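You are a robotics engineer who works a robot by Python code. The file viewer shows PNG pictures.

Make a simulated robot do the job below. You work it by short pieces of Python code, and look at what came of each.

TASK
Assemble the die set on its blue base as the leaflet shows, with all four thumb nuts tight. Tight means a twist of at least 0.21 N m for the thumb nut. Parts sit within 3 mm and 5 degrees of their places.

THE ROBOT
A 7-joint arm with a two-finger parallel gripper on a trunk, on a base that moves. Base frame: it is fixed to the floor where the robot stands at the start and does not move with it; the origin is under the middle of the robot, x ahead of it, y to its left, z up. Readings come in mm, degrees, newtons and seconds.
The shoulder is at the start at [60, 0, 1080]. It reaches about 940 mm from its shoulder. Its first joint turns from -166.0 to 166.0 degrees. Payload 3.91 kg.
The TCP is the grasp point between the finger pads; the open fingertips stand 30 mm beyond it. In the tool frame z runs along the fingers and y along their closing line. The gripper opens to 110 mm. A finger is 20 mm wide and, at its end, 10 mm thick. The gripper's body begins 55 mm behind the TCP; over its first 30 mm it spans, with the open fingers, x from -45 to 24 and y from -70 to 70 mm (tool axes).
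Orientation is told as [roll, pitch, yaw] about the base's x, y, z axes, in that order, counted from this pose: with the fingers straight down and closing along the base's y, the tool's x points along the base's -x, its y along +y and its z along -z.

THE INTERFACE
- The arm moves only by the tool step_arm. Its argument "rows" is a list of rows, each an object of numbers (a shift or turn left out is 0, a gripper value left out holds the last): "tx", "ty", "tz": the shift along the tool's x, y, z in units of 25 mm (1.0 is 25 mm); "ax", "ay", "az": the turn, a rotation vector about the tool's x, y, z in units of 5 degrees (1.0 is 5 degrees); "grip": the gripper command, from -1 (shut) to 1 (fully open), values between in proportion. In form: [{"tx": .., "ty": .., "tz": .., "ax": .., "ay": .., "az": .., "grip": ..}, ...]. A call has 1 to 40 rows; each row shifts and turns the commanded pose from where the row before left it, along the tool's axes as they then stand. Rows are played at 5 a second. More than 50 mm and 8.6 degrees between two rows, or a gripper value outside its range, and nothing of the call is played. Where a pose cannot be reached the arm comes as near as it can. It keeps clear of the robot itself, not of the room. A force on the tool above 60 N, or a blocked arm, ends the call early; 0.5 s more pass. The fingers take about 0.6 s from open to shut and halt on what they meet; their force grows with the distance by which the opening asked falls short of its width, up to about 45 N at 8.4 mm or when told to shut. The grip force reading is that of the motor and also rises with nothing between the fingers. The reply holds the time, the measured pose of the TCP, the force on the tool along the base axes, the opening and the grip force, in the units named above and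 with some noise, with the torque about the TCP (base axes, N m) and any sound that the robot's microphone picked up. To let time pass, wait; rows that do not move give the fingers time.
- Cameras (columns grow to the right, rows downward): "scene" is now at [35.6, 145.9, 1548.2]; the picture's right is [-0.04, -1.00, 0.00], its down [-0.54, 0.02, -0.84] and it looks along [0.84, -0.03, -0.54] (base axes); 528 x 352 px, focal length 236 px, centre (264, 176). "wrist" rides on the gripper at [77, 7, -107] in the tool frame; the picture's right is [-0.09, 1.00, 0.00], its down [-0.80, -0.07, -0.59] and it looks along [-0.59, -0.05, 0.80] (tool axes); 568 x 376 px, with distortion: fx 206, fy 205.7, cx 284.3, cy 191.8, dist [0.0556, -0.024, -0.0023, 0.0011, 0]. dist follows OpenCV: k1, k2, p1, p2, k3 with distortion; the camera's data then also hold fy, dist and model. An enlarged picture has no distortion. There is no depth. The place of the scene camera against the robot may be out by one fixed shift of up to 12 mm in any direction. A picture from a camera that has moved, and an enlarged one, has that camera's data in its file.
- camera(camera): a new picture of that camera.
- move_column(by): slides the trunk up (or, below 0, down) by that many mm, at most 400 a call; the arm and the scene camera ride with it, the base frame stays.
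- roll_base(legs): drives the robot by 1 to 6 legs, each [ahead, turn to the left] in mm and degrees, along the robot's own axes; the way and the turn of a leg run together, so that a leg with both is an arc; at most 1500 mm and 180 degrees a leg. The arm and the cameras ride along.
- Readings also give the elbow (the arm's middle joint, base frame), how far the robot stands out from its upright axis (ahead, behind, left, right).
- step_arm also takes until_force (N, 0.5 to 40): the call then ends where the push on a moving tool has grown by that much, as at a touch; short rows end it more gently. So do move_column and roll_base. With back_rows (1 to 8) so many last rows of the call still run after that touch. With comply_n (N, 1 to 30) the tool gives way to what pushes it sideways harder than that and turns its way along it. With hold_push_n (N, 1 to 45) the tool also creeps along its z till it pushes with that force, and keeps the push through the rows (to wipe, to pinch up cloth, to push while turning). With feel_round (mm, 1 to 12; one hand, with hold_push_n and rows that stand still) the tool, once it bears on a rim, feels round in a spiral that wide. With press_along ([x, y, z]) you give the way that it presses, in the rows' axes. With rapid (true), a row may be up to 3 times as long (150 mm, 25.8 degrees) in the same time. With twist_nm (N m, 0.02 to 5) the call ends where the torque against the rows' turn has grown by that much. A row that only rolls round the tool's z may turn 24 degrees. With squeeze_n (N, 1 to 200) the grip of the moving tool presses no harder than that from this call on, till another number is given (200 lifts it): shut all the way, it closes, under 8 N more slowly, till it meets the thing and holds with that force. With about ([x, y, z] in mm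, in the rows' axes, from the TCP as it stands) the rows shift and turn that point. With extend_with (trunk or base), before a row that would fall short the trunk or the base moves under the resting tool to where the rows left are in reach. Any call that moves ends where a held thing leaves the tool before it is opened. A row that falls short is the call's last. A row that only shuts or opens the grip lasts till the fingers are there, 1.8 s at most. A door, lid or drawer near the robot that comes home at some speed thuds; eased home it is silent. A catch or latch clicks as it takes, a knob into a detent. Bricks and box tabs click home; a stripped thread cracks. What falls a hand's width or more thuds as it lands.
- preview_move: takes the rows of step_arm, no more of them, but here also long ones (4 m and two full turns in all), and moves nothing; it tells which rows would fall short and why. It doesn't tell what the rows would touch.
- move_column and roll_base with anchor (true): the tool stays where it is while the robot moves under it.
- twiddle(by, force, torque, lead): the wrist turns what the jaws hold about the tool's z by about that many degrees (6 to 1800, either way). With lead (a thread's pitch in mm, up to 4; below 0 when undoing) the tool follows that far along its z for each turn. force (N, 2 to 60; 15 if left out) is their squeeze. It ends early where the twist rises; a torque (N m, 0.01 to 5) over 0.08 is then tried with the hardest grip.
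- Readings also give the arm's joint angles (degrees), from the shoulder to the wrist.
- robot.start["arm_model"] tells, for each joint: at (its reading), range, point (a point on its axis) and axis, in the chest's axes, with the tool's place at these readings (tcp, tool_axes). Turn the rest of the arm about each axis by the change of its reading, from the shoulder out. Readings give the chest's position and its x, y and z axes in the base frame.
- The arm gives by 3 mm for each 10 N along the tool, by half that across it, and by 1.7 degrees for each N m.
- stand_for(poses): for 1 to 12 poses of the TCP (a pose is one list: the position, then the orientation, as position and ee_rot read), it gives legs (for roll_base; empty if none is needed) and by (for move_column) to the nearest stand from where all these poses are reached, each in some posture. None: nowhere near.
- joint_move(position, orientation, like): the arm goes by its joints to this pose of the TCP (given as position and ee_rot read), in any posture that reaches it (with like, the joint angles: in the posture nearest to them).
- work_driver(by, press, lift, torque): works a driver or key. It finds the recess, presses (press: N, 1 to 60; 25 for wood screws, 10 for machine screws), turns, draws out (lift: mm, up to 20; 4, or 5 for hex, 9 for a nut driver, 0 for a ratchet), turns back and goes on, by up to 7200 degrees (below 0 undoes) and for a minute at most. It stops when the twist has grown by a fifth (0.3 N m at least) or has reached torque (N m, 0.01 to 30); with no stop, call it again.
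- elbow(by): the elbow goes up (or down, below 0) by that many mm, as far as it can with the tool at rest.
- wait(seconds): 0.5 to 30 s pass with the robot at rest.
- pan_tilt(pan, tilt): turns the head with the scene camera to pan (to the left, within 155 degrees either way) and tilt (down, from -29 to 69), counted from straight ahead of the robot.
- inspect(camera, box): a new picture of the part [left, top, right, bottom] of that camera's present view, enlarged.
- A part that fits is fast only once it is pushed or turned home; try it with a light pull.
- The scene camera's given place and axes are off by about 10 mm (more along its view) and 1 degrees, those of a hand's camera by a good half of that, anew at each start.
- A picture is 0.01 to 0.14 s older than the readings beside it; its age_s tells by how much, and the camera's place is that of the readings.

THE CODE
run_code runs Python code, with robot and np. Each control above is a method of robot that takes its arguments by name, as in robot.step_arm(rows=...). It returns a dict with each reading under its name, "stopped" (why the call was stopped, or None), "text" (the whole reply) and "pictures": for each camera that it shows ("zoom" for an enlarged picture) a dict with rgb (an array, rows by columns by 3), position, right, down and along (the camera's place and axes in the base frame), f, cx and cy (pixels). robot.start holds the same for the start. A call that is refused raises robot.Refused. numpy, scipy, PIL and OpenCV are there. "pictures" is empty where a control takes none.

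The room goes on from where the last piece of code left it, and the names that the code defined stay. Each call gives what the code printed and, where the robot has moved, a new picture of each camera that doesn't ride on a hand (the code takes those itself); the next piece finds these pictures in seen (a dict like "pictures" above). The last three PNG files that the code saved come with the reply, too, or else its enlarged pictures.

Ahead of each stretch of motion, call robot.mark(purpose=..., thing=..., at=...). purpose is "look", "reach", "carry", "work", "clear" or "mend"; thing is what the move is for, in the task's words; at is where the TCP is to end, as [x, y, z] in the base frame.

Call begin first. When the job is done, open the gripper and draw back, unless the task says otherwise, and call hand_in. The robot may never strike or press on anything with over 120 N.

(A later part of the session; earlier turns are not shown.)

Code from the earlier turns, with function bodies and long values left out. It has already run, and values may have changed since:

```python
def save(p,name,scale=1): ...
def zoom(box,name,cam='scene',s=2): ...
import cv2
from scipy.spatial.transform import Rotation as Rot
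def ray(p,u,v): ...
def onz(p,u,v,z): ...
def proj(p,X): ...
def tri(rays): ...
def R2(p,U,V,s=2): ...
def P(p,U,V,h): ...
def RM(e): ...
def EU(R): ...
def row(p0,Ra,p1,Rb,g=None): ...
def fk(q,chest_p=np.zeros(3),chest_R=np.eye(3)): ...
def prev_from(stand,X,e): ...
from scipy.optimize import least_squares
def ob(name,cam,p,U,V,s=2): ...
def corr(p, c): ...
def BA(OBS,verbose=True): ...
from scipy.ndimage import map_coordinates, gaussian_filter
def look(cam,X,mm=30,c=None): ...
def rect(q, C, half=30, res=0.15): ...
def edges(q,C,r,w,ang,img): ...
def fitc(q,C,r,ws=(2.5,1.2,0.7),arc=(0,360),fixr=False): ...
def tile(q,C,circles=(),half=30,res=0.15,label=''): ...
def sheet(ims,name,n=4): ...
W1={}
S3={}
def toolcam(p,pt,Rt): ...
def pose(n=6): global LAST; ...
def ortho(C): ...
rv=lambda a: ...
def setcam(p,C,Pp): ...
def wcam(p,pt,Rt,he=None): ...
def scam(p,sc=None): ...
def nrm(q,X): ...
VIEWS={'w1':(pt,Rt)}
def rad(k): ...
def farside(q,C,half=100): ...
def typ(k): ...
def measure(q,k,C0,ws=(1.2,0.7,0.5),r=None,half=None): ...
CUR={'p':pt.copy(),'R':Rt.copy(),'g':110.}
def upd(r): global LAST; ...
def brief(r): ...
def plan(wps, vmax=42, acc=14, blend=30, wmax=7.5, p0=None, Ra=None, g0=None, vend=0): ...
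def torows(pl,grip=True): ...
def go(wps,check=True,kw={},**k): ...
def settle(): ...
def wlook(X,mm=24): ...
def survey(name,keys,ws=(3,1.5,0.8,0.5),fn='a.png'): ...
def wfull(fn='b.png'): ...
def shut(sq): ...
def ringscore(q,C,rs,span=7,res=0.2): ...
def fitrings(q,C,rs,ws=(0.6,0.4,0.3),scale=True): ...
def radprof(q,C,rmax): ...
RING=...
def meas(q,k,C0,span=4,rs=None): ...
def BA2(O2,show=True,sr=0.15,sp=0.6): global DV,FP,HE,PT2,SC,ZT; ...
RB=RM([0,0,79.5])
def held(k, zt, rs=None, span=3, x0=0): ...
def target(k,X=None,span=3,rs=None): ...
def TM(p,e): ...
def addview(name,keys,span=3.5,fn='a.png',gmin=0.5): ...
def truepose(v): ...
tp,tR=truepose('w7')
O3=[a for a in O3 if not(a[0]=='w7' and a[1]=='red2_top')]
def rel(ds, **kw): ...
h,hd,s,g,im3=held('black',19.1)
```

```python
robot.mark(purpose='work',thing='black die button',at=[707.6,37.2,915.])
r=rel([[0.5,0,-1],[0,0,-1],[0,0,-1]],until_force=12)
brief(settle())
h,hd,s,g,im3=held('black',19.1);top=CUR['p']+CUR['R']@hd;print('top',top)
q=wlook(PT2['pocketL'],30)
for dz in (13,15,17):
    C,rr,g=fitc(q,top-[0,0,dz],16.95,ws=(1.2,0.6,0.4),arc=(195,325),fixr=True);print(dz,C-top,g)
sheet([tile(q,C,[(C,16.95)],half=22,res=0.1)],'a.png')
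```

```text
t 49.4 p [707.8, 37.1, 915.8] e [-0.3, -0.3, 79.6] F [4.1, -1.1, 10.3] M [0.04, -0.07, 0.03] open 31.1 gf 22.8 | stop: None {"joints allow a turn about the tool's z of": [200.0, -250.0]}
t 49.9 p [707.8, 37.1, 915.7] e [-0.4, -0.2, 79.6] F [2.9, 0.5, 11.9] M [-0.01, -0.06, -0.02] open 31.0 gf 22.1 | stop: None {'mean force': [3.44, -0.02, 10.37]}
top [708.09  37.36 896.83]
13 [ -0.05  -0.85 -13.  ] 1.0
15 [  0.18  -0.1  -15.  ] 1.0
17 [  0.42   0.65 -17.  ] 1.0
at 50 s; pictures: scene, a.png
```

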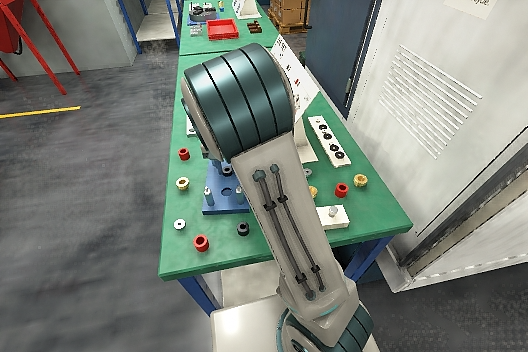

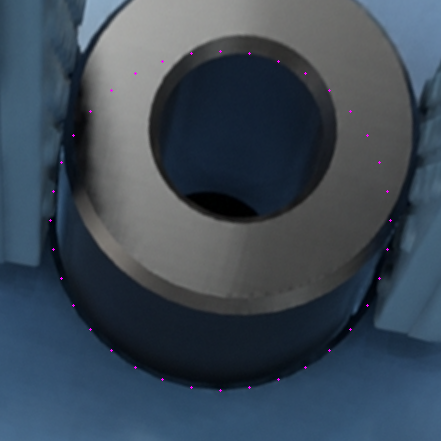

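```python
def side(q,C,dz0,dz1,hw=24,res=0.12):
    # view on the vertical plane through C that faces the camera
    d=C[:2]-q['position'][:2];d/=np.linalg.norm(d);e=np.array([d[1],-d[0],0])
    u=np.arange(-hw,hw,res);v=np.arange(dz1,dz0,-res);uu,vv=np.meshgrid(u,v)
    Pn=C+uu.ravel()[:,None]*e+vv.ravel()[:,None]*[0,0,1];uv=proj(q,Pn)-0.5
    return cv2.remap(np.asarray(q['rgb']).astype(np.uint8),uv[:,0].reshape(uu.shape).astype(np.float32),uv[:,1].reshape(uu.shape).astype(np.float32),cv2.INTER_CUBIC)
def zscan(q,C,r,dzs,near=True,half=60):
    img=np.sqrt(np.asarray(q['rgb']).astype(float))*16
    a0=np.arctan2(C[1]-q['position'][1],C[0]-q['position'][0])+(np.pi if near else 0);ang=a0+np.radians(np.arange(-half,half+1,3.))
    Pn=np.stack([C[0]+r*np.outer(np.cos(ang),np.ones(len(dzs))),C[1]+r*np.outer(np.sin(ang),np.ones(len(dzs))),C[2]+np.outer(np.ones(len(ang)),dzs)],-1)
    uv=proj(q,Pn.reshape(-1,3))-0.5
    v=np.stack([map_coordinates(img[...,k],[uv[:,1],uv[:,0]],order=1,mode='nearest') for k in range(3)],-1).reshape(len(ang),len(dzs),3)
    g=np.sqrt(np.linalg.norm(gaussian_filter(v,(0,2,0),order=(0,1,0)),axis=-1)).mean(0)
    from scipy.signal import find_peaks
    i,_=find_peaks(g,prominence=0.15);return [(round(float(dzs[j]),1),round(float(g[j]),2)) for j in i]
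dz=np.arange(3,-36,-0.1)
def wv(z,v): return wcam(z,*truepose(v))
print('pocket',zscan(wv(W1['pocketL'],'w1'),PT2['pocketL'],15.95,dz,near=False), zscan(scam(S3['pocketR']),PT2['pocketR'],15.95,dz,near=False))
print('black',zscan(scam(S3['black_r']),PT2['black_r'],15.8,dz),zscan(wv(W1['black_far'],'w1'),PT2['black_old'],15.8,dz))
print('red',zscan(scam(S3['red_top']),PT2['red_top'],17,dz),zscan(scam(S3['red2_top']),PT2['red2_top'],17,dz))
print('bush flange',zscan(scam(S3['bush_f']),PT2['bush_f'],19,dz),zscan(scam(S3['bush_near']),PT2['bush_near'],19,dz))
print('nut',zscan(scam(S3['nut_r']),PT2['nut_r'],15,dz),zscan(scam(S3['nut_far']),PT2['nut_far'],15,dz))
print('punch',zscan(scam(S3['punch_near']),PT2['punch_near'],11,dz))
print('post shoulder',zscan(scam(S3['studBR']),PT2['studBR'],10,dz),zscan(scam(S3['studFR']),PT2['studFR'],10,dz))
```

```text
pocket [(0.8, 1.87), (-1.1, 3.44), (-7.1, 0.9), (-9.7, 2.7), (-11.3, 1.54)] [(1.6, 2.64), (-0.9, 3.61), (-9.7, 2.3), (-14.5, 1.21), (-30.5, 0.63)]
black [(1.5, 3.07), (0.3, 1.72), (-1.5, 2.35), (-24.3, 2.9)] [(2.6, 0.99), (-1.9, 1.36), (-24.5, 1.69)]
red [(1.1, 2.75), (-0.8, 2.52), (-29.3, 2.0)] [(0.6, 2.12), (-0.7, 3.18), (-1.6, 2.06), (-29.1, 2.53), (-33.2, 1.0)]
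bush flange [(1.1, 2.24), (-1.1, 3.71), (-11.7, 3.01), (-17.3, 1.18), (-18.3, 1.25), (-33.8, 0.85)] [(1.6, 2.17), (-0.9, 2.6), (-11.6, 3.07), (-17.4, 1.35)]
nut [(1.8, 3.62), (-9.4, 1.87)] [(0.9, 1.87), (-0.5, 2.8), (-10.0, 2.64), (-11.3, 1.35), (-14.8, 1.01)]
punch [(2.6, 2.14), (1.3, 2.52), (0.3, 2.16), (-0.5, 2.45), (-4.4, 0.62), (-11.8, 1.91), (-14.0, 1.12), (-20.3, 1.13), (-24.3, 2.25), (-30.3, 0.66)]
post shoulder [(2.1, 1.28), (-0.5, 1.3), (-1.7, 1.31), (-3.8, 1.47), (-7.3, 1.32), (-12.1, 1.6), (-13.5, 1.99), (-17.9, 2.67), (-24.1, 0.53)] [(1.3, 1.41), (0.3, 1.31), (-1.2, 1.31), (-2.9, 1.39), (-5.5, 1.27), (-6.9, 1.27), (-10.7, 1.32), (-13.7, 2.12), (-17.7, 2.44)]
at 50 s; pictures: none, as the robot has not moved
```

```python
def letgo(w,wps,mark2,F=None,**k):
    F=np.array(LAST.get('mean force',LAST['wrist_force'])) if F is None else np.array(F)
    d=np.array([0.15*F[0],0.15*F[1],max(0.4*F[2],0)]);R=CUR['R']
    robot.mark(purpose='clear',thing=mark2[0],at=[float(a) for a in wps[0][0]])
    rows=([row(np.zeros(3),R,d,R)] if np.linalg.norm(d)>0.6 else [])+[{'grip':w/55-1}]
    r=upd(robot.step_arm(rows=rows));CUR['g']=w;brief(r)
    if r['opening']<w-3: brief(settle())
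    robot.mark(purpose='reach',thing=mark2[1],at=[float(a) for a in mark2[2]])
    return go(wps,**k)
X=PT2['black_r'];p=CUR['p']
letgo(46,[([p[0],p[1],1008],RB),([X[0],X[1],1008],RB,50),(X+[0,0,52],RB)],('black die button','second black die button',X+[0,0,19]),blend=22)
brief(settle())
addview('w8',['black_r','nut_r','red_top','nut_top','punch_near','punch_far'])
wfull();
```

```text
t 50.6 p [704.6, 37.3, 914.4] e [-0.4, 0.1, 79.7] F [-0.7, -0.3, 0.8] M [0.04, 0.02, 0.02] open 46.1 gf 0.0 | stop: None {"joints allow a turn about the tool's z of": [200.0, -250.0]}
t 53.4 p [721.1, -166.3, 934.5] e [0.4, 0.1, 79.6] F [0.3, 0.2, 0.5] M [0.02, -0.03, 0.0] open 49.7 gf 0.0 | stop: None {"joints allow a turn about the tool's z of": [140.0, -210.0]}
   rows 12 miss [ 1.56 -1.83 -2.47] [-0.03  0.41  0.1 ]
t 53.9 p [721.1, -166.4, 934.9] e [0.4, 0.1, 79.6] F [-0.1, 0.2, -0.5] M [0.01, -0.03, -0.02] open 49.7 gf 0.1 | stop: None {'mean force': [0.25, 0.22, 0.3]}
black_r [-0.58 -1.12  0.  ] 0.999 1.0
nut_r [-0.86 -1.03  0.  ] 0.9933 0.9
red_top [-0.58 -1.08  0.  ] 1.0159 0.68
nut_top [-0.27 -1.16  0.  ] 0.9938 0.86
punch_near [-0.74 -1.39  0.  ] 1.0032 0.68
punch_far [-1.35 -0.37  0.  ] 0.9873 0.42
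at 54 s; pictures: scene, a.png, b.png
```

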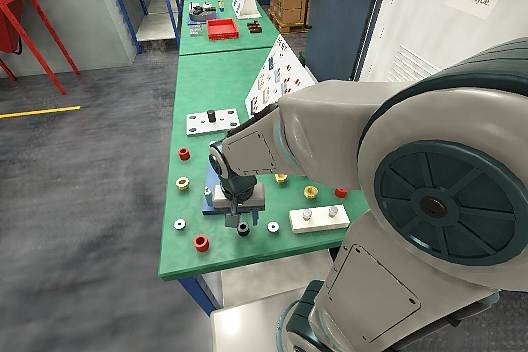

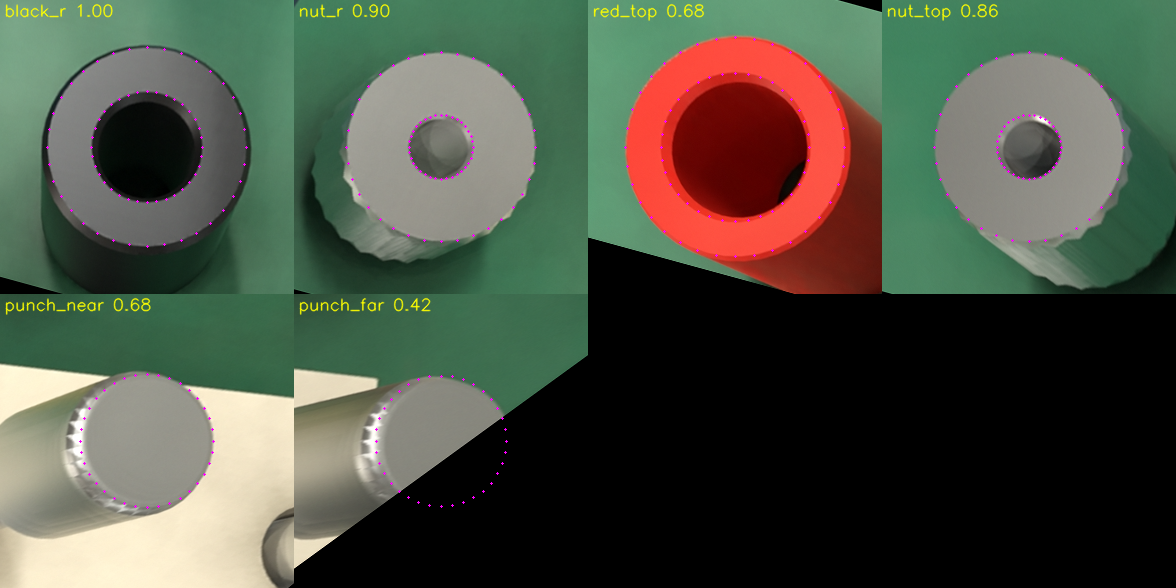

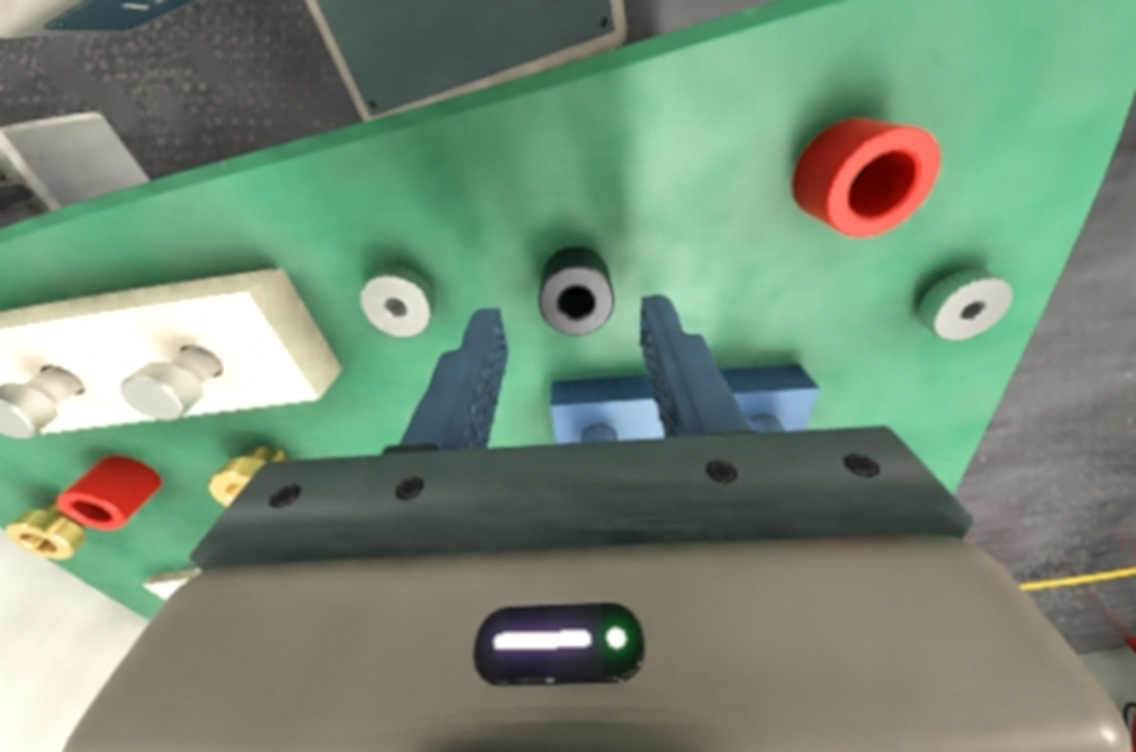

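```python
RING['red']=[16.4,11.1];RING['nut']=[14.15,4.8]
O3=[a for a in O3 if not(a[0]=='w8' and a[1].startswith('punch'))]
BA2(O3,show=False);print(ZT,DV['w8'])
C,s,g,im=target('black_r');print(C,s,g)
go([(C+[0,0,19],RB,44)],vmax=20,acc=8)
shut(25)
h,hd,s,g,im1=held('black',19);print('held',h,hd,s,g)
assert abs(LAST['opening']-31)<1.5
X=PT2['pocketR'];p=CUR['p'];tgt=X-RB@hd+[0,0,25+9]
robot.mark(purpose='carry',thing='second black die button',at=[float(X[0]),float(X[1]),915.])
go([([p[0],p[1],1020],RB),([tgt[0],tgt[1],1020],RB),(tgt,RB)],blend=20)
brief(settle())
h,hd,s,g,im1=held('black',19);print('held',h,hd,s,g)
addview('w9',['pocketR','bush_f','bush_near','bush_mid','nut_far'])
BA2(O3)
tp,tR=truepose('w9');print('true-read',tp-CUR['p']);print('button bottom',tp+tR@(hd+[0,0,25]),'pocket',PT2['pocketR'])
wfull();
```

```text
{'black': np.float64(884.7387224793531), 'bush': np.float64(886.6412904395369), 'knob': np.float64(916.9534031340049), 'nut': np.float64(876.6671400143574), 'pocket': np.float64(881.5799423006608), 'punch': np.float64(913.0817139159414), 'red': np.float64(889.4625997913678), 'stud': np.float64(954.2983821175404)} [ 0.08 -0.04 -0.01  0.1   0.31  0.17]
[ 718.97 -165.41  884.74] 1.002797914731136 1.0
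t 55.1 p [718.4, -165.0, 904.6] e [-0.3, -0.3, 79.0] F [0.0, -0.2, -0.4] M [0.0, 0.02, -0.03] open 44.1 gf 0.0 | stop: None {"joints allow a turn about the tool's z of": [140.0, -200.0]}
   rows 4 miss [-0.57  0.41  0.86] [ 0.24 -0.35 -0.5 ]
t 56.0 p [718.4, -165.1, 904.7] e [-0.2, -0.4, 79.0] F [0.0, 0.1, 0.1] M [-0.03, 0.05, 0.02] open 31.6 gf 22.1 | stop: None {'mean force': [0.02, -0.01, 0.38], "joints allow a turn about the tool's z of": [140.0, -200.0]}
held [ 1.24 -0.01 19.  ] [ 0.59 -0.06 20.12] 0.991282170675335 0.925
t 58.7 p [697.7, -35.2, 933.9] e [0.2, 0.4, 79.6] F [0.0, -0.4, -1.5] M [0.0, -0.02, -0.02] open 31.6 gf 22.8 | stop: None {"joints allow a turn about the tool's z of": [200.0, -200.0]}
   rows 11 miss [ 4.18  1.39 -1.8 ] [-0.36  0.27  0.1 ]
t 59.2 p [697.6, -33.1, 933.9] e [0.2, 0.4, 79.6] F [-0.1, 0.6, -0.8] M [0.0, 0.03, 0.03] open 31.6 gf 22.2 | stop: None {'mean force': [0.06, 0.48, -0.72]}
held [ 1.23 -0.02 19.  ] [ 0.64 -0.06 20.02] 0.9920075221852098 0.8708333333333333
pocketR [0.58 1.64 0.  ] 1.0107 0.64
bush_f [0.21 1.71 0.  ] 1.0079 0.84
bush_near [0.84 1.85 0.  ] 1.0075 0.88
bush_mid not in view
nut_far [0.85 1.76 0.  ] 1.0029 0.9
HE [ 0.01 -0.01 -0.24 -2.21 -1.65 -0.56] sd [0.15 0.1  0.09 0.77 0.35 1.24]
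SC [-0.59 -0.81  0.17  9.56 -5.15 24.73] FP [0.66 9.44] rms 0.3007620245935341
{'black': 884.77, 'bush': 886.74, 'knob': 916.98, 'nut': 876.7, 'pocket': 881.68, 'punch': 913.13, 'red': 889.52, 'stud': 954.35} 1.2628897604694562
worst [('s', 'red_far', [0.3, -1.7]), ('s', 'punch_near', [1.4, -0.2]), ('s', 'punch_far', [-0.9, 1.2]), ('w2', 'red_far', [0.0, -0.8]), ('w9', 'bush_near', [-0.1, -0.5])]
w2 [-0.1   0.06  0.03 -0.16 -0.38 -0.65]
w3 [ 0.01 -0.07 -0.02  0.27  0.04 -0.06]
w6 [-0.06 -0.    0.    0.32 -0.33 -0.23]
w7 [ 0.08  0.05  0.01 -0.11  0.43  1.65]
w8 [ 0.12 -0.05 -0.01  0.11  0.48  0.22]
w9 [-0.13  0.01 -0.03 -0.29 -0.55 -0.13]
true-read [-0.34 -1.03 -0.12]
button bottom [696.98 -35.15 888.76] pocket [693.6  -36.81 881.68]
at 59 s; pictures: scene, a.png, b.png
```

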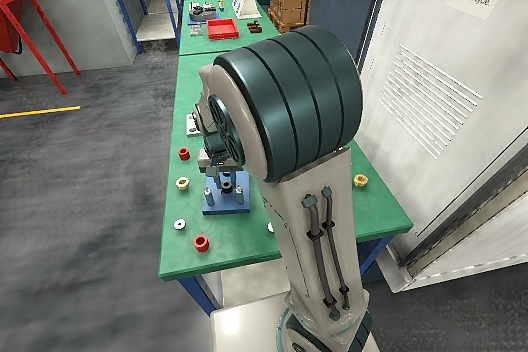

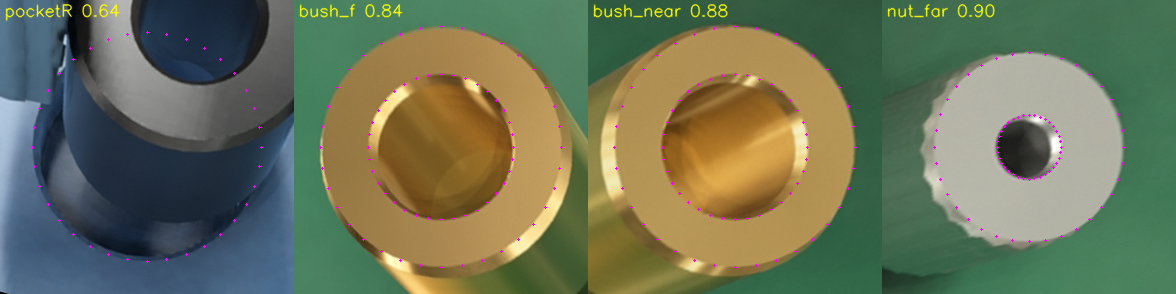

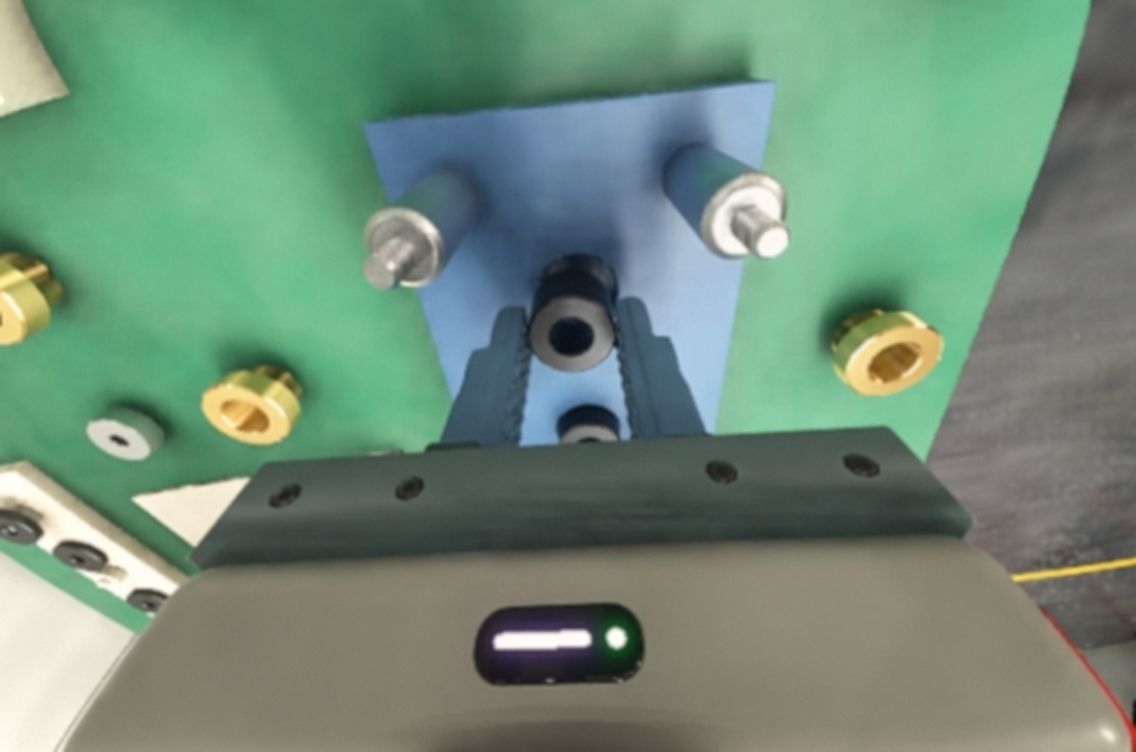

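```python
brief(settle());print(LAST['joint angles'],LAST['chest position'],LAST['chest axes'])
def locate(keys,span=4,sr=0.15,sp=0.8,gmin=0.55,ims=None,verbose=True):
    # true tool pose from mapped parts in the wrist picture
    p,R=CUR['p'],CUR['R'];ob=[]
    for k in keys:
        q=wlook(PT2[k])
        if q is None: continue
        C,s,g=meas(q,k,PT2[k],span=span)
        if ims is not None: ims.append(tile(q,C,[(C,r*s) for r in RING[typ(k)]],half=22,res=0.13,label='%s %.2f'%(k,g)))
        if g>gmin: ob.append((k,nrm(q,C),C-PT2[k],s,g))
    def tp(x):
        Rv=rv(x[:3])@R;return p-205*R[:,2]+x[3:]+205*Rv[:,2],Rv
    def f(x):
        q=wcam({},*tp(x));return np.concatenate([x[:3]/sr,x[3:]/sp]+[(nrm(q,PT2[k])-n)/(0.0004+0.1/np.linalg.norm(PT2[k]-q['position'])) for k,n,*_ in ob])
    s=least_squares(f,np.zeros(6),loss='soft_l1');a,b=tp(s.x)
    if verbose: print('   seen',[(k,d[:2].round(1).tolist(),round(float(sc),3),round(g,2)) for k,n,d,sc,g in ob],'res',s.fun[6:].round(1),'true-read',a-p)
    return a,b
ks=['pocketR','studBR','studFR','bush_f','bush_near','nut_far']
tp,tR=locate(ks);off=tp+tR@(hd+[0,0,25])-PT2['pocketR'];print('off',off)
r=rel([[-off[0]*0.8,-off[1]*0.8,-2.5]]);print(r['joint angles'])
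for i in range(2): brief(settle());print(LAST['joint angles'],LAST['chest position'])
ims=[];tp,tR=locate(ks,ims=ims);off=tp+tR@(hd+[0,0,25])-PT2['pocketR'];print('off',off);sheet(ims,'a.png',3)
```

```text
t 59.7 p [697.6, -33.0, 934.0] e [0.2, 0.4, 79.6] F [-1.0, 0.8, -0.8] M [0.02, 0.01, 0.02] open 31.6 gf 22.2 | stop: None {'mean force': [-0.21, 0.06, -1.03]}
[-37.8, 14.1, -23.1, 116.3, 7.4, 51.1, 21.0] [823.2, -491.7, 969.0] [[0.0015, 1.0, -0.0001], [-1.0, 0.0015, -0.0001], [-0.0001, 0.0001, 1.0]]
   seen [('pocketR', [0.5, 1.3], 1.01, 0.66), ('studBR', [0.9, 1.6], 0.996, 0.91), ('studFR', [0.3, 1.7], 1.007, 1.0), ('bush_f', [0.2, 1.3], 1.005, 0.85), ('bush_near', [0.6, 1.4], 1.006, 0.88), ('nut_far', [0.7, 1.4], 1.003, 0.9)] res [-0.2  0.4  0.5 -0.3 -0.  -0.7 -0.1  0.4 -0.4  0.3  0.2 -0. ] true-read [-0.51 -1.36 -0.41]
off [3.26 1.68 6.9 ]
t 60.2 p [693.5, -37.9, 931.1] e [0.2, 0.4, 79.6] F [-0.4, 0.4, -1.5] M [0.03, -0.04, 0.01] open 31.6 gf 22.8 | stop: None {"joints allow a turn about the tool's z of": [200.0, -200.0]}
[-38.2, 14.1, -22.9, 116.6, 7.4, 50.7, 21.6]
t 60.7 p [693.6, -37.9, 931.2] e [0.2, 0.4, 79.6] F [-0.5, 0.5, -1.3] M [0.01, -0.02, 0.01] open 31.6 gf 22.4 | stop: None {'mean force': [0.19, 0.19, -1.03]}
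[-38.2, 14.1, -22.9, 116.6, 7.4, 50.8, 21.5] [823.2, -491.8, 969.0]
t 61.2 p [693.6, -37.9, 931.2] e [0.2, 0.4, 79.6] F [0.6, -0.4, -1.3] M [0.01, 0.04, 0.03] open 31.6 gf 22.5 | stop: None {'mean force': [-0.22, -0.01, -0.85]}
[-38.2, 14.1, -22.9, 116.6, 7.4, 50.8, 21.6] [823.2, -491.8, 969.0]
   seen [('pocketR', [-0.3, -1.7], 1.006, 0.66), ('studBR', [-0.2, -1.3], 0.988, 0.94), ('studFR', [0.1, -1.4], 0.991, 1.0), ('bush_f', [0.2, -2.2], 1.0, 0.83), ('bush_near', [-1.2, -1.8], 0.999, 0.88), ('nut_far', [-1.6, -1.7], 0.997, 0.88)] res [-0.2  0.1  0.2 -0.   0.2 -0.3 -0.1  0.2 -0.5  0.3  0.3 -0.1] true-read [0.13 1.29 0.5 ]
off [-0.09 -0.54  5.  ]
at 61 s; pictures: scene, a.png
```

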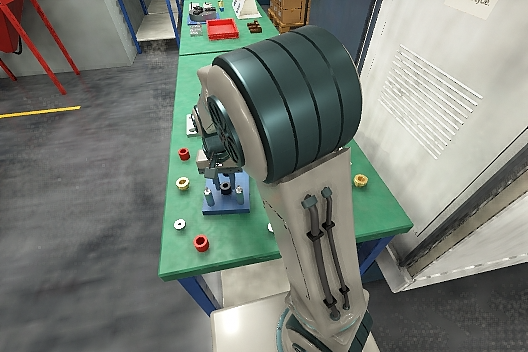

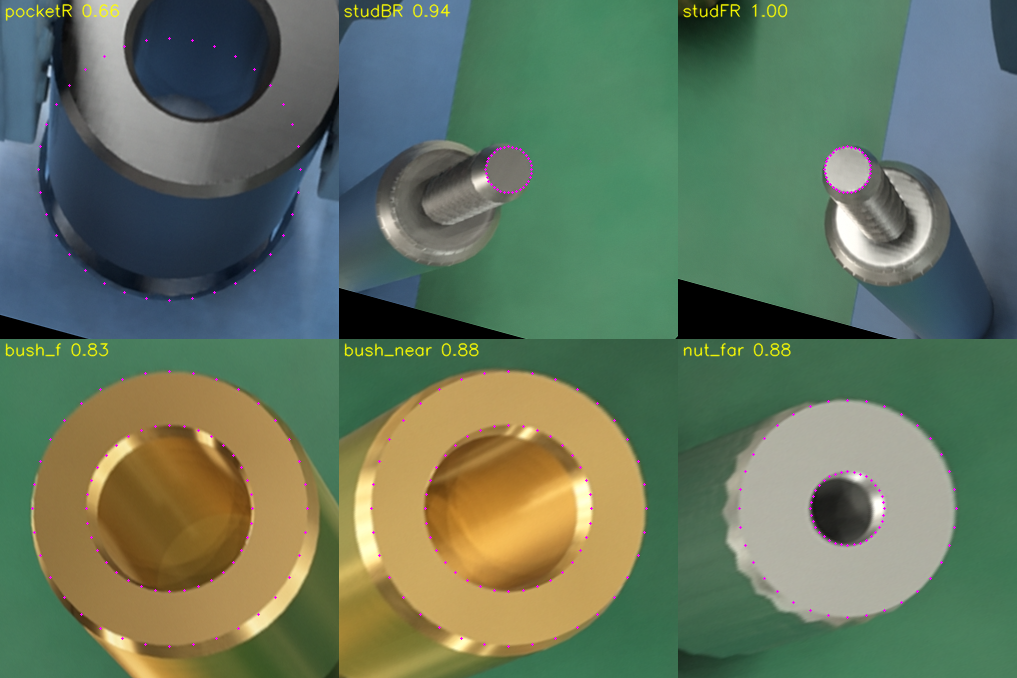

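```python
R=CUR['R']
r=upd(robot.step_arm(rows=[row(np.zeros(3),R,np.array([0.1,0.2,-2.]),R)]+[{'tz':0.}]*5,hold_push_n=9));brief(r)
brief(settle())
h,hd,s,g,im1=held('black',20);print('held',h,hd,s,g)
ims=[];tp,tR=locate(ks[1:],ims=ims);off=tp+tR@(hd+[0,0,25])-PT2['pocketR'];print('off',off)
save(wlook(PT2['pocketR'],30),'a.png',2)
```

```text
t 62.6 p [692.6, -35.0, 916.3] e [0.2, 0.1, 79.6] F [-0.2, -1.8, 11.2] M [-0.08, -0.05, 0.03] open 31.6 gf 23.1 | stop: None {'mean force': [0.1, 0.02, 0.75], "joints allow a turn about the tool's z of": [200.0, -210.0]}
t 63.1 p [692.6, -34.9, 916.2] e [0.2, 0.2, 79.6] F [0.5, -1.6, 10.0] M [-0.03, -0.04, -0.01] open 31.6 gf 22.9 | stop: None {'mean force': [0.5, -1.55, 10.23]}
held [ 0.66 -0.   20.  ] [ 0.79  0.01 19.78] 1.0017416924648765 0.975
   seen [('studBR', [-1.2, 1.2], 0.987, 0.9), ('studFR', [-0.6, 1.1], 0.983, 0.96), ('bush_f', [-0.2, 0.2], 0.997, 0.86), ('bush_near', [-1.9, 0.7], 0.999, 0.92), ('nut_far', [-2.1, 0.8], 0.998, 0.84)] res [ 0.  -0.2 -0.2 -0.4  0.2  0.5 -0.2  0.4  0.1 -0.2] true-read [ 0.84 -1.24  0.63]
off [-0.49 -0.12 -9.62]
at 63 s; pictures: scene, a.png
```

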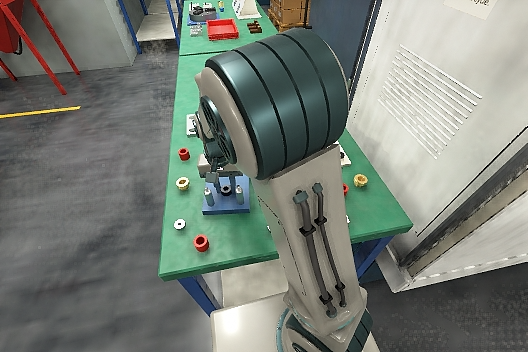

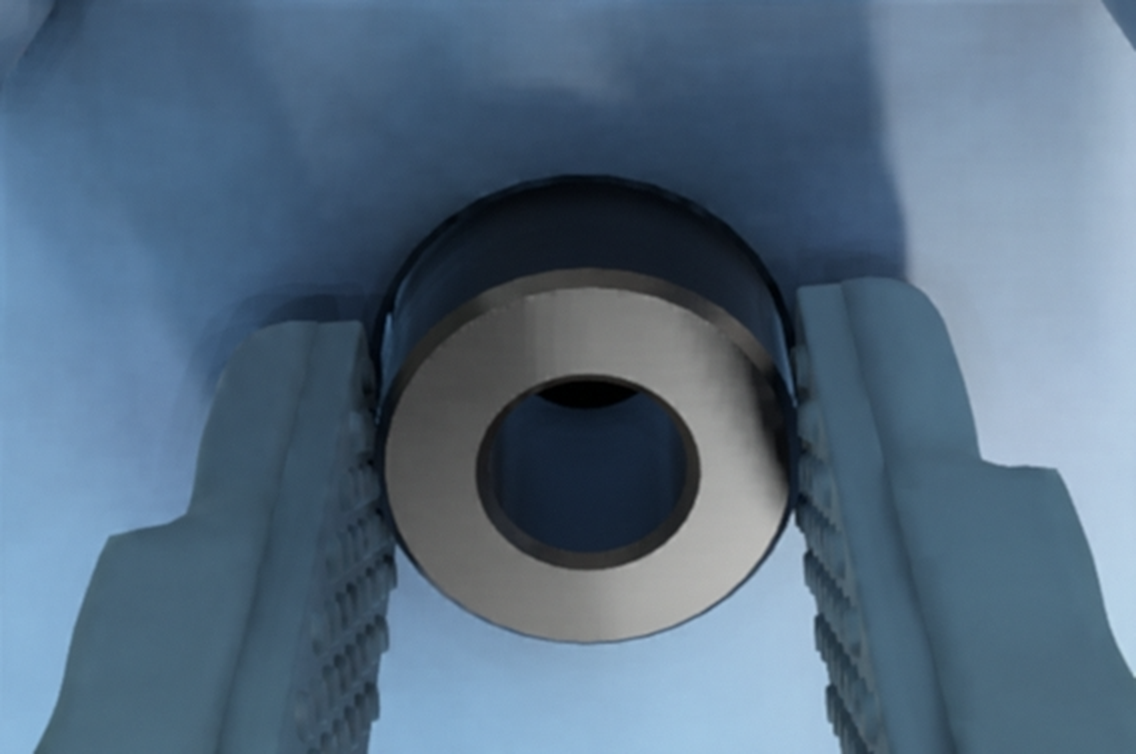

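```python
EST={'p':tp.copy(),'R':RM([0.1,0.1,79.5])}
def blendR(A,B,a): return A@Rot.from_rotvec(a*Rot.from_matrix(A.T@B).as_rotvec()).as_matrix()
def go(wps,check=True,kw={},**k):
    pl=plan(wps,p0=EST['p'],Ra=EST['R'],**k);rows=torows(pl)
    assert len(rows)<=40,len(rows)
    if check:
        t=robot.preview_move(rows=rows)['text']
        if not t.startswith('every row is in reach'): raise RuntimeError(t)
    r=upd(robot.step_arm(rows=rows,**kw));CUR['g']=pl[-1][2];brief(r)
    print('   rows',len(rows),'miss',CUR['p']-pl[-1][0],np.degrees(Rot.from_matrix(CUR['R']@pl[-1][1].T).as_rotvec()))
    if r['stopped']:
        EST['p']=CUR['p'].copy();EST['R']=CUR['R'].copy()
        if 'until_force' not in kw: raise RuntimeError(r['stopped'])
    else:
        EST['p']=pl[-1][0]+0.15*(CUR['p']-pl[-1][0]);EST['R']=blendR(pl[-1][1],CUR['R'],0.25)
    return r
def rel(ds,**kw):
    R=EST['R'];rows=[row(np.zeros(3),R,np.array(d,float),R) for d in ds]
    r=upd(robot.step_arm(rows=rows,**kw));brief(r);EST['p']=EST['p']+np.sum(ds,0)
    if r['stopped'] or 'hold_push_n' in kw: EST['p'][2]=CUR['p'][2]
    return r
def loc(keys,a=0.6,**k):
    tp,tR=locate(keys,**k);print('   true-est',tp-EST['p'])
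    EST['p']=EST['p']+a*(tp-EST['p']);EST['R']=blendR(EST['R'],tR,0.2);return tp,tR
def letgo(w,wps,mark2,F=None,**k):
    F=np.array(LAST.get('mean force',LAST['wrist_force'])) if F is None else np.array(F)
    d=np.array([0,0,max(0.35*F[2],0)]);R=EST['R']
    robot.mark(purpose='clear',thing=mark2[0],at=[float(a) for a in wps[0][0]])
    rows=([row(np.zeros(3),R,d,R)] if np.linalg.norm(d)>0.6 else [])+[{'grip':w/55-1}]
    r=upd(robot.step_arm(rows=rows));CUR['g']=w;brief(r)
    if r['opening']<w-3: brief(settle())
    EST['p'][2]=CUR['p'][2]
    robot.mark(purpose='reach',thing=mark2[1],at=[float(a) for a in mark2[2]])
    return go(wps,**k)
for k,kk in(('blackL','pocketL'),('blackR','pocketR')): PT2[k]=PT2[kk]+[0,0,15.1]
X=PT2['red_top'];p=EST['p']
letgo(46,[([p[0],p[1],1005],RB),([X[0]+15,X[1]+25,1005],RB,52),(X+[0,0,50],RB)],('second black die button','red spacer',X+[0,0,14]),blend=22)
brief(settle())
ims=[];tp,tR=loc(['red_top','nut_top','nut_r'],ims=ims);sheet(ims,'a.png');wfull();
```

```text
t 63.8 p [692.4, -34.8, 916.1] e [0.2, 0.2, 79.6] F [0.2, -0.6, 0.1] M [0.0, -0.02, 0.03] open 46.5 gf 0.1 | stop: None {"joints allow a turn about the tool's z of": [200.0, -210.0]}
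t 66.3 p [610.9, -179.8, 939.7] e [-0.3, 0.3, 79.5] F [-0.2, 0.3, 0.2] M [0.0, 0.0, 0.01] open 52.4 gf 0.1 | stop: None {"joints allow a turn about the tool's z of": [120.0, -220.0]}
   rows 10 miss [ 1.8  -0.16  0.18] [-0.35 -0.24  0.  ]
t 66.8 p [610.7, -179.9, 940.1] e [-0.3, 0.3, 79.5] F [-0.6, 0.0, -0.2] M [0.01, 0.0, 0.01] open 52.4 gf 0.1 | stop: None {'mean force': [0.41, 0.04, -0.14]}
   seen [('red_top', [-0.3, -0.4], 1.013, 0.7), ('nut_top', [-0.7, -1.3], 0.996, 0.6), ('nut_r', [-0.1, -0.4], 1.007, 0.93)] res [ 0.2 -1.9 -0.5  1.8  0.2  0.1] true-read [ 0.43  0.75 -0.3 ]
   true-est [1.76 0.52 0.25]
at 67 s; pictures: scene, a.png, b.png
```

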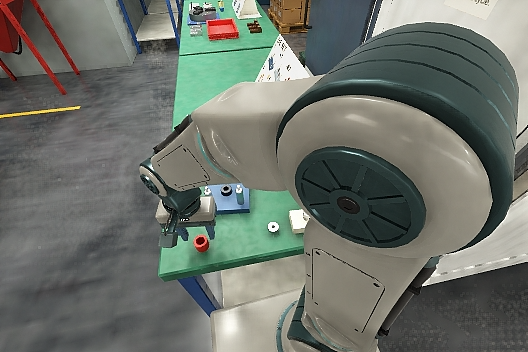

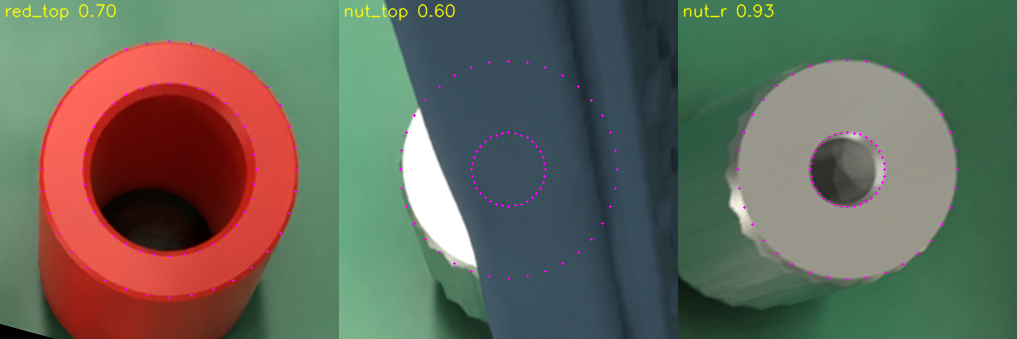

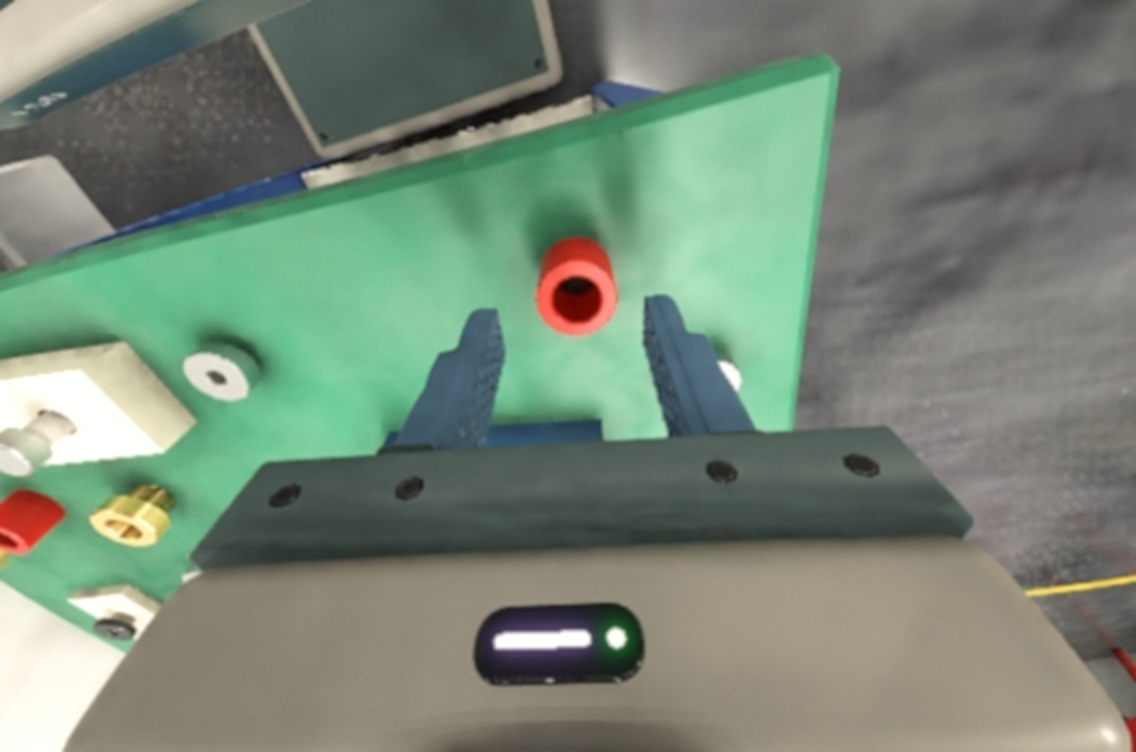

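```python
RING['red']=[11.2]
def grab(k,dz,w,sq,R=None,wid=None,**kw):
    X=PT2[k];go([(X+[0,0,dz],RB if R is None else R,w)],vmax=20,acc=8);shut(sq)
    h,hd,s,g,im=held(k,dz,**kw);print('   held',h,hd,round(s,4),round(g,2))
    if wid: assert abs(LAST['opening']-wid)<2.0
    return h,hd,im
h,hd,im1=grab('red_top',14,46,25,wid=33.5)
H=np.array([(h[0]+hd[0])/2,0,(h[2]+hd[2])/2])
def carry_red(stud,via=()):
    X=PT2[stud];p=EST['p'];tgt=np.array([X[0],X[1],943.5])-RB@(H+[0,0,30])
    robot.mark(purpose='carry',thing='red spacer',at=[float(X[0]),float(X[1]),926.])
    go([([p[0],p[1],1022],RB),*via,([tgt[0],tgt[1],1022],RB),(tgt,RB)],blend=18);brief(settle())
carry_red('studFR')
h,hd,s,g,im2=held('red',14);print('held',h,hd,s,g)
ims=[im1,im2];tp,tR=loc(['studBR','blackR','bush_f','nut_top','nut_r','bush_near'],ims=ims);sheet(ims,'a.png');wfull();
off=tp+tR@(H+[0,0,30])-PT2['studFR'];print('off',off)
```

```text
t 68.0 p [608.1, -180.1, 901.6] e [0.0, 0.3, 79.4] F [-0.3, 0.0, 0.3] M [-0.01, -0.01, 0.01] open 46.3 gf 0.1 | stop: None {"joints allow a turn about the tool's z of": [120.0, -220.0]}
   rows 5 miss [-1.   -0.46 -1.92] [-0.29  0.05 -0.1 ]
t 69.2 p [608.2, -180.2, 902.2] e [0.0, 0.3, 79.4] F [0.0, -0.6, 0.2] M [0.0, 0.0, -0.06] open 32.8 gf 21.8 | stop: None {'mean force': [-0.12, 0.21, -0.05], "joints allow a turn about the tool's z of": [120.0, -220.0]}
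   held [-0.12 -0.03 14.  ] [ 0.36  0.01 13.21] 1.0065 0.97
t 71.6 p [641.8, -70.4, 987.5] e [0.0, -0.1, 79.5] F [-0.5, -0.8, -0.3] M [-0.01, -0.02, 0.02] open 32.8 gf 21.6 | stop: None {"joints allow a turn about the tool's z of": [140.0, -210.0]}
   rows 10 miss [-3.26 -2.05  0.39] [ 0.1  -0.02  0.  ]
t 72.1 p [641.8, -70.5, 987.8] e [0.0, -0.1, 79.6] F [0.0, 0.1, -1.4] M [-0.01, 0.0, 0.04] open 32.8 gf 21.6 | stop: None {'mean force': [-0.13, 0.02, -0.42]}
held [-0.14 -0.02 14.  ] [ 0.33  0.01 13.24] 1.0062619026101822 0.8833333333333333
   seen [('studBR', [-1.5, -0.8], 0.993, 0.99), ('bush_f', [-1.2, -1.4], 1.002, 0.9), ('nut_top', [-1.3, -1.0], 1.003, 1.0), ('nut_r', [-1.4, -0.7], 1.003, 0.96), ('bush_near', [-1.9, -1.0], 1.004, 0.91)] res [-0.1  0.2  0.3  0.3 -0.3  0.   0.1 -0.1  0.  -0.2] true-read [1.26 0.7  0.28]
   true-est [-1.51 -1.15  0.91]
off [-1.96 -1.3  -9.88]
at 72 s; pictures: scene, a.png, b.png
```

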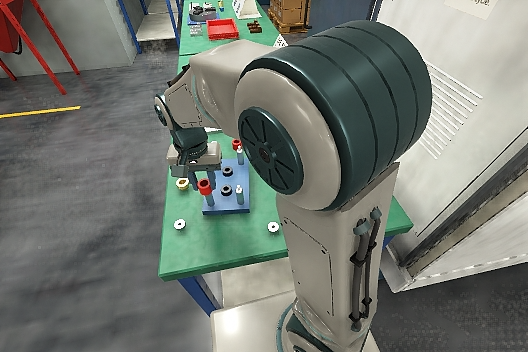

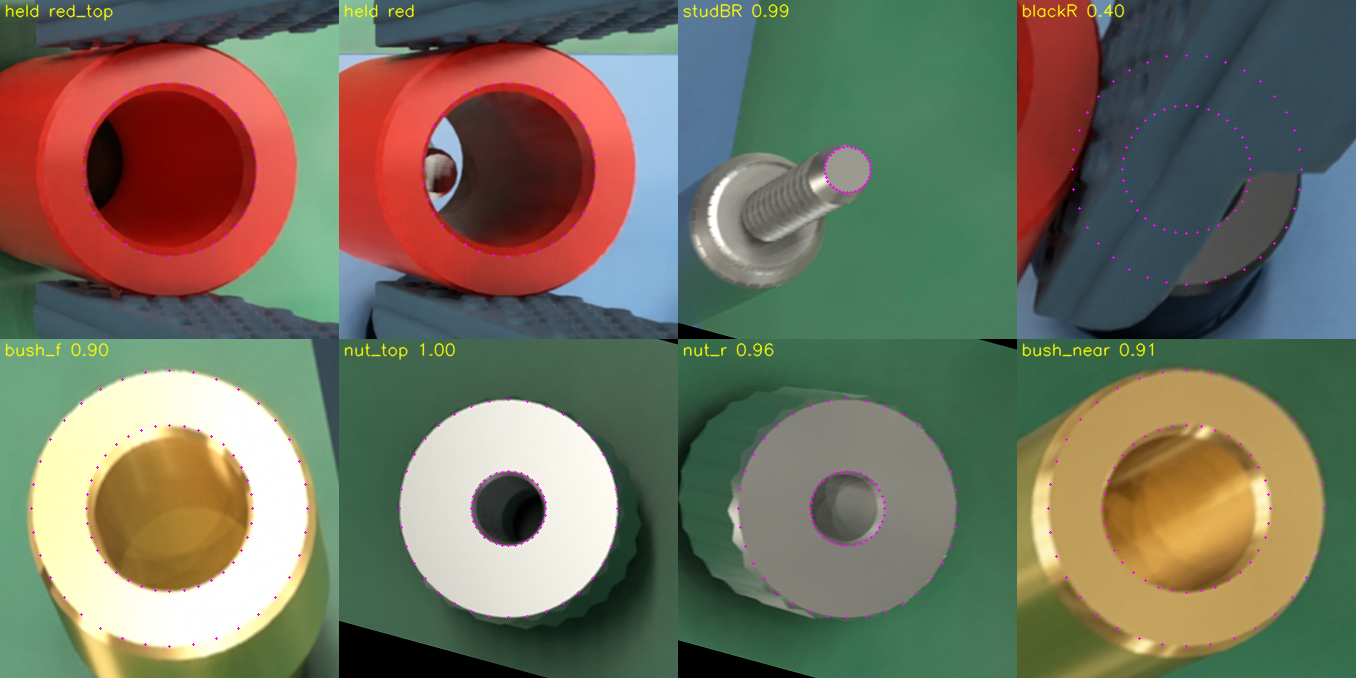

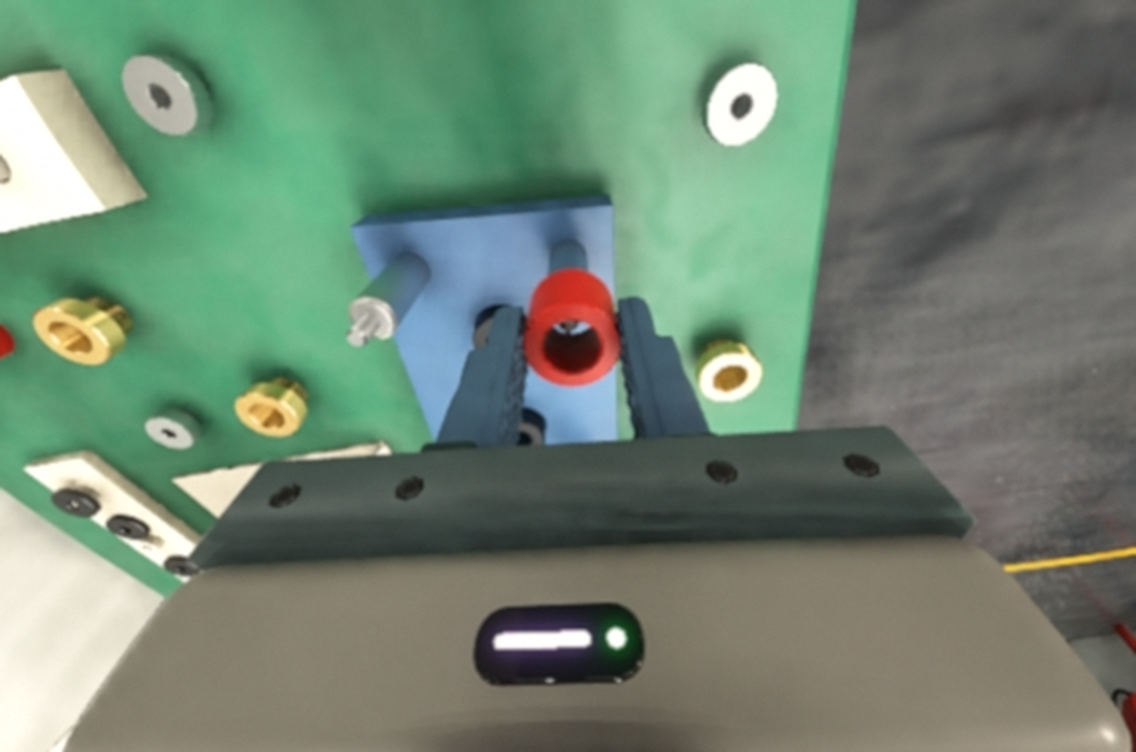

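```python
def push(n,f,d=(0,0,0),**kw):
    R=EST['R'];r=upd(robot.step_arm(rows=[row(np.zeros(3),R,np.array(d,float),R)]+[{'tz':0.}]*n,hold_push_n=f,**kw));brief(r)
    EST['p']=EST['p']+d;EST['p'][2]=CUR['p'][2];return r
def slide(off,depth,f=10,gain=0.8):
    n=int(np.ceil((depth-6)/5))
    r=rel([[-gain*off[0],-gain*off[1],-2]]+[[0,0,-(depth-6)/n]]*n+[[0,0,-3]]*3,until_force=f);brief(settle());return r
slide(off,off[2]+954.35-881.7)
ims=[];tp,tR=loc(['bush_f','nut_top','nut_r','bush_near','bush_mid'],ims=ims);wfull();
h,hd,s,g,im2=held('red',14);print('held',h,hd,s,g)
print('bottom',tp+tR@(H+[0,0,30]),PT2['studFR'])
```

```text
t 76.2 p [644.9, -68.8, 924.4] e [0.0, -0.1, 79.5] F [0.3, -0.1, -0.1] M [0.0, -0.01, 0.0] open 32.8 gf 22.0 | stop: stopped in row 16: the force on the tool changed by as much as was asked; the commanded pose now lies on the row's line, as far along as the tool got {"joints allow a turn about the tool's z of": [200.0, -210.0], 'stopped in row 16': "the force on the tool changed by as much as was asked; the commanded pose now lies on the row's line, as far along as the tool got"}
t 76.7 p [645.2, -69.1, 924.3] e [0.1, -0.1, 79.5] F [-1.8, -0.5, 0.1] M [0.0, 0.03, -0.01] open 32.8 gf 21.7 | stop: None {'mean force': [-1.09, -0.67, 0.5]}
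   seen [('bush_f', [0.3, -4.0], 1.002, 0.65), ('nut_top', [-0.0, -0.9], 0.998, 1.0), ('nut_r', [-1.0, -0.8], 1.001, 0.8), ('bush_near', [-1.7, -1.8], 1.001, 0.88)] res [ 0.   6.  -0.6 -0.4 -0.1 -0.4  0.7  0.1] true-read [0.5  0.68 1.07]
   true-est [ 0.47 -0.11  0.97]
held [-0.23 -0.   14.  ] [ 0.22  0.03 13.27] 1.006048383597061 0.75
bottom [645.54 -68.3  881.76] [645.04 -68.47 954.35]
at 77 s; pictures: scene, b.png
```

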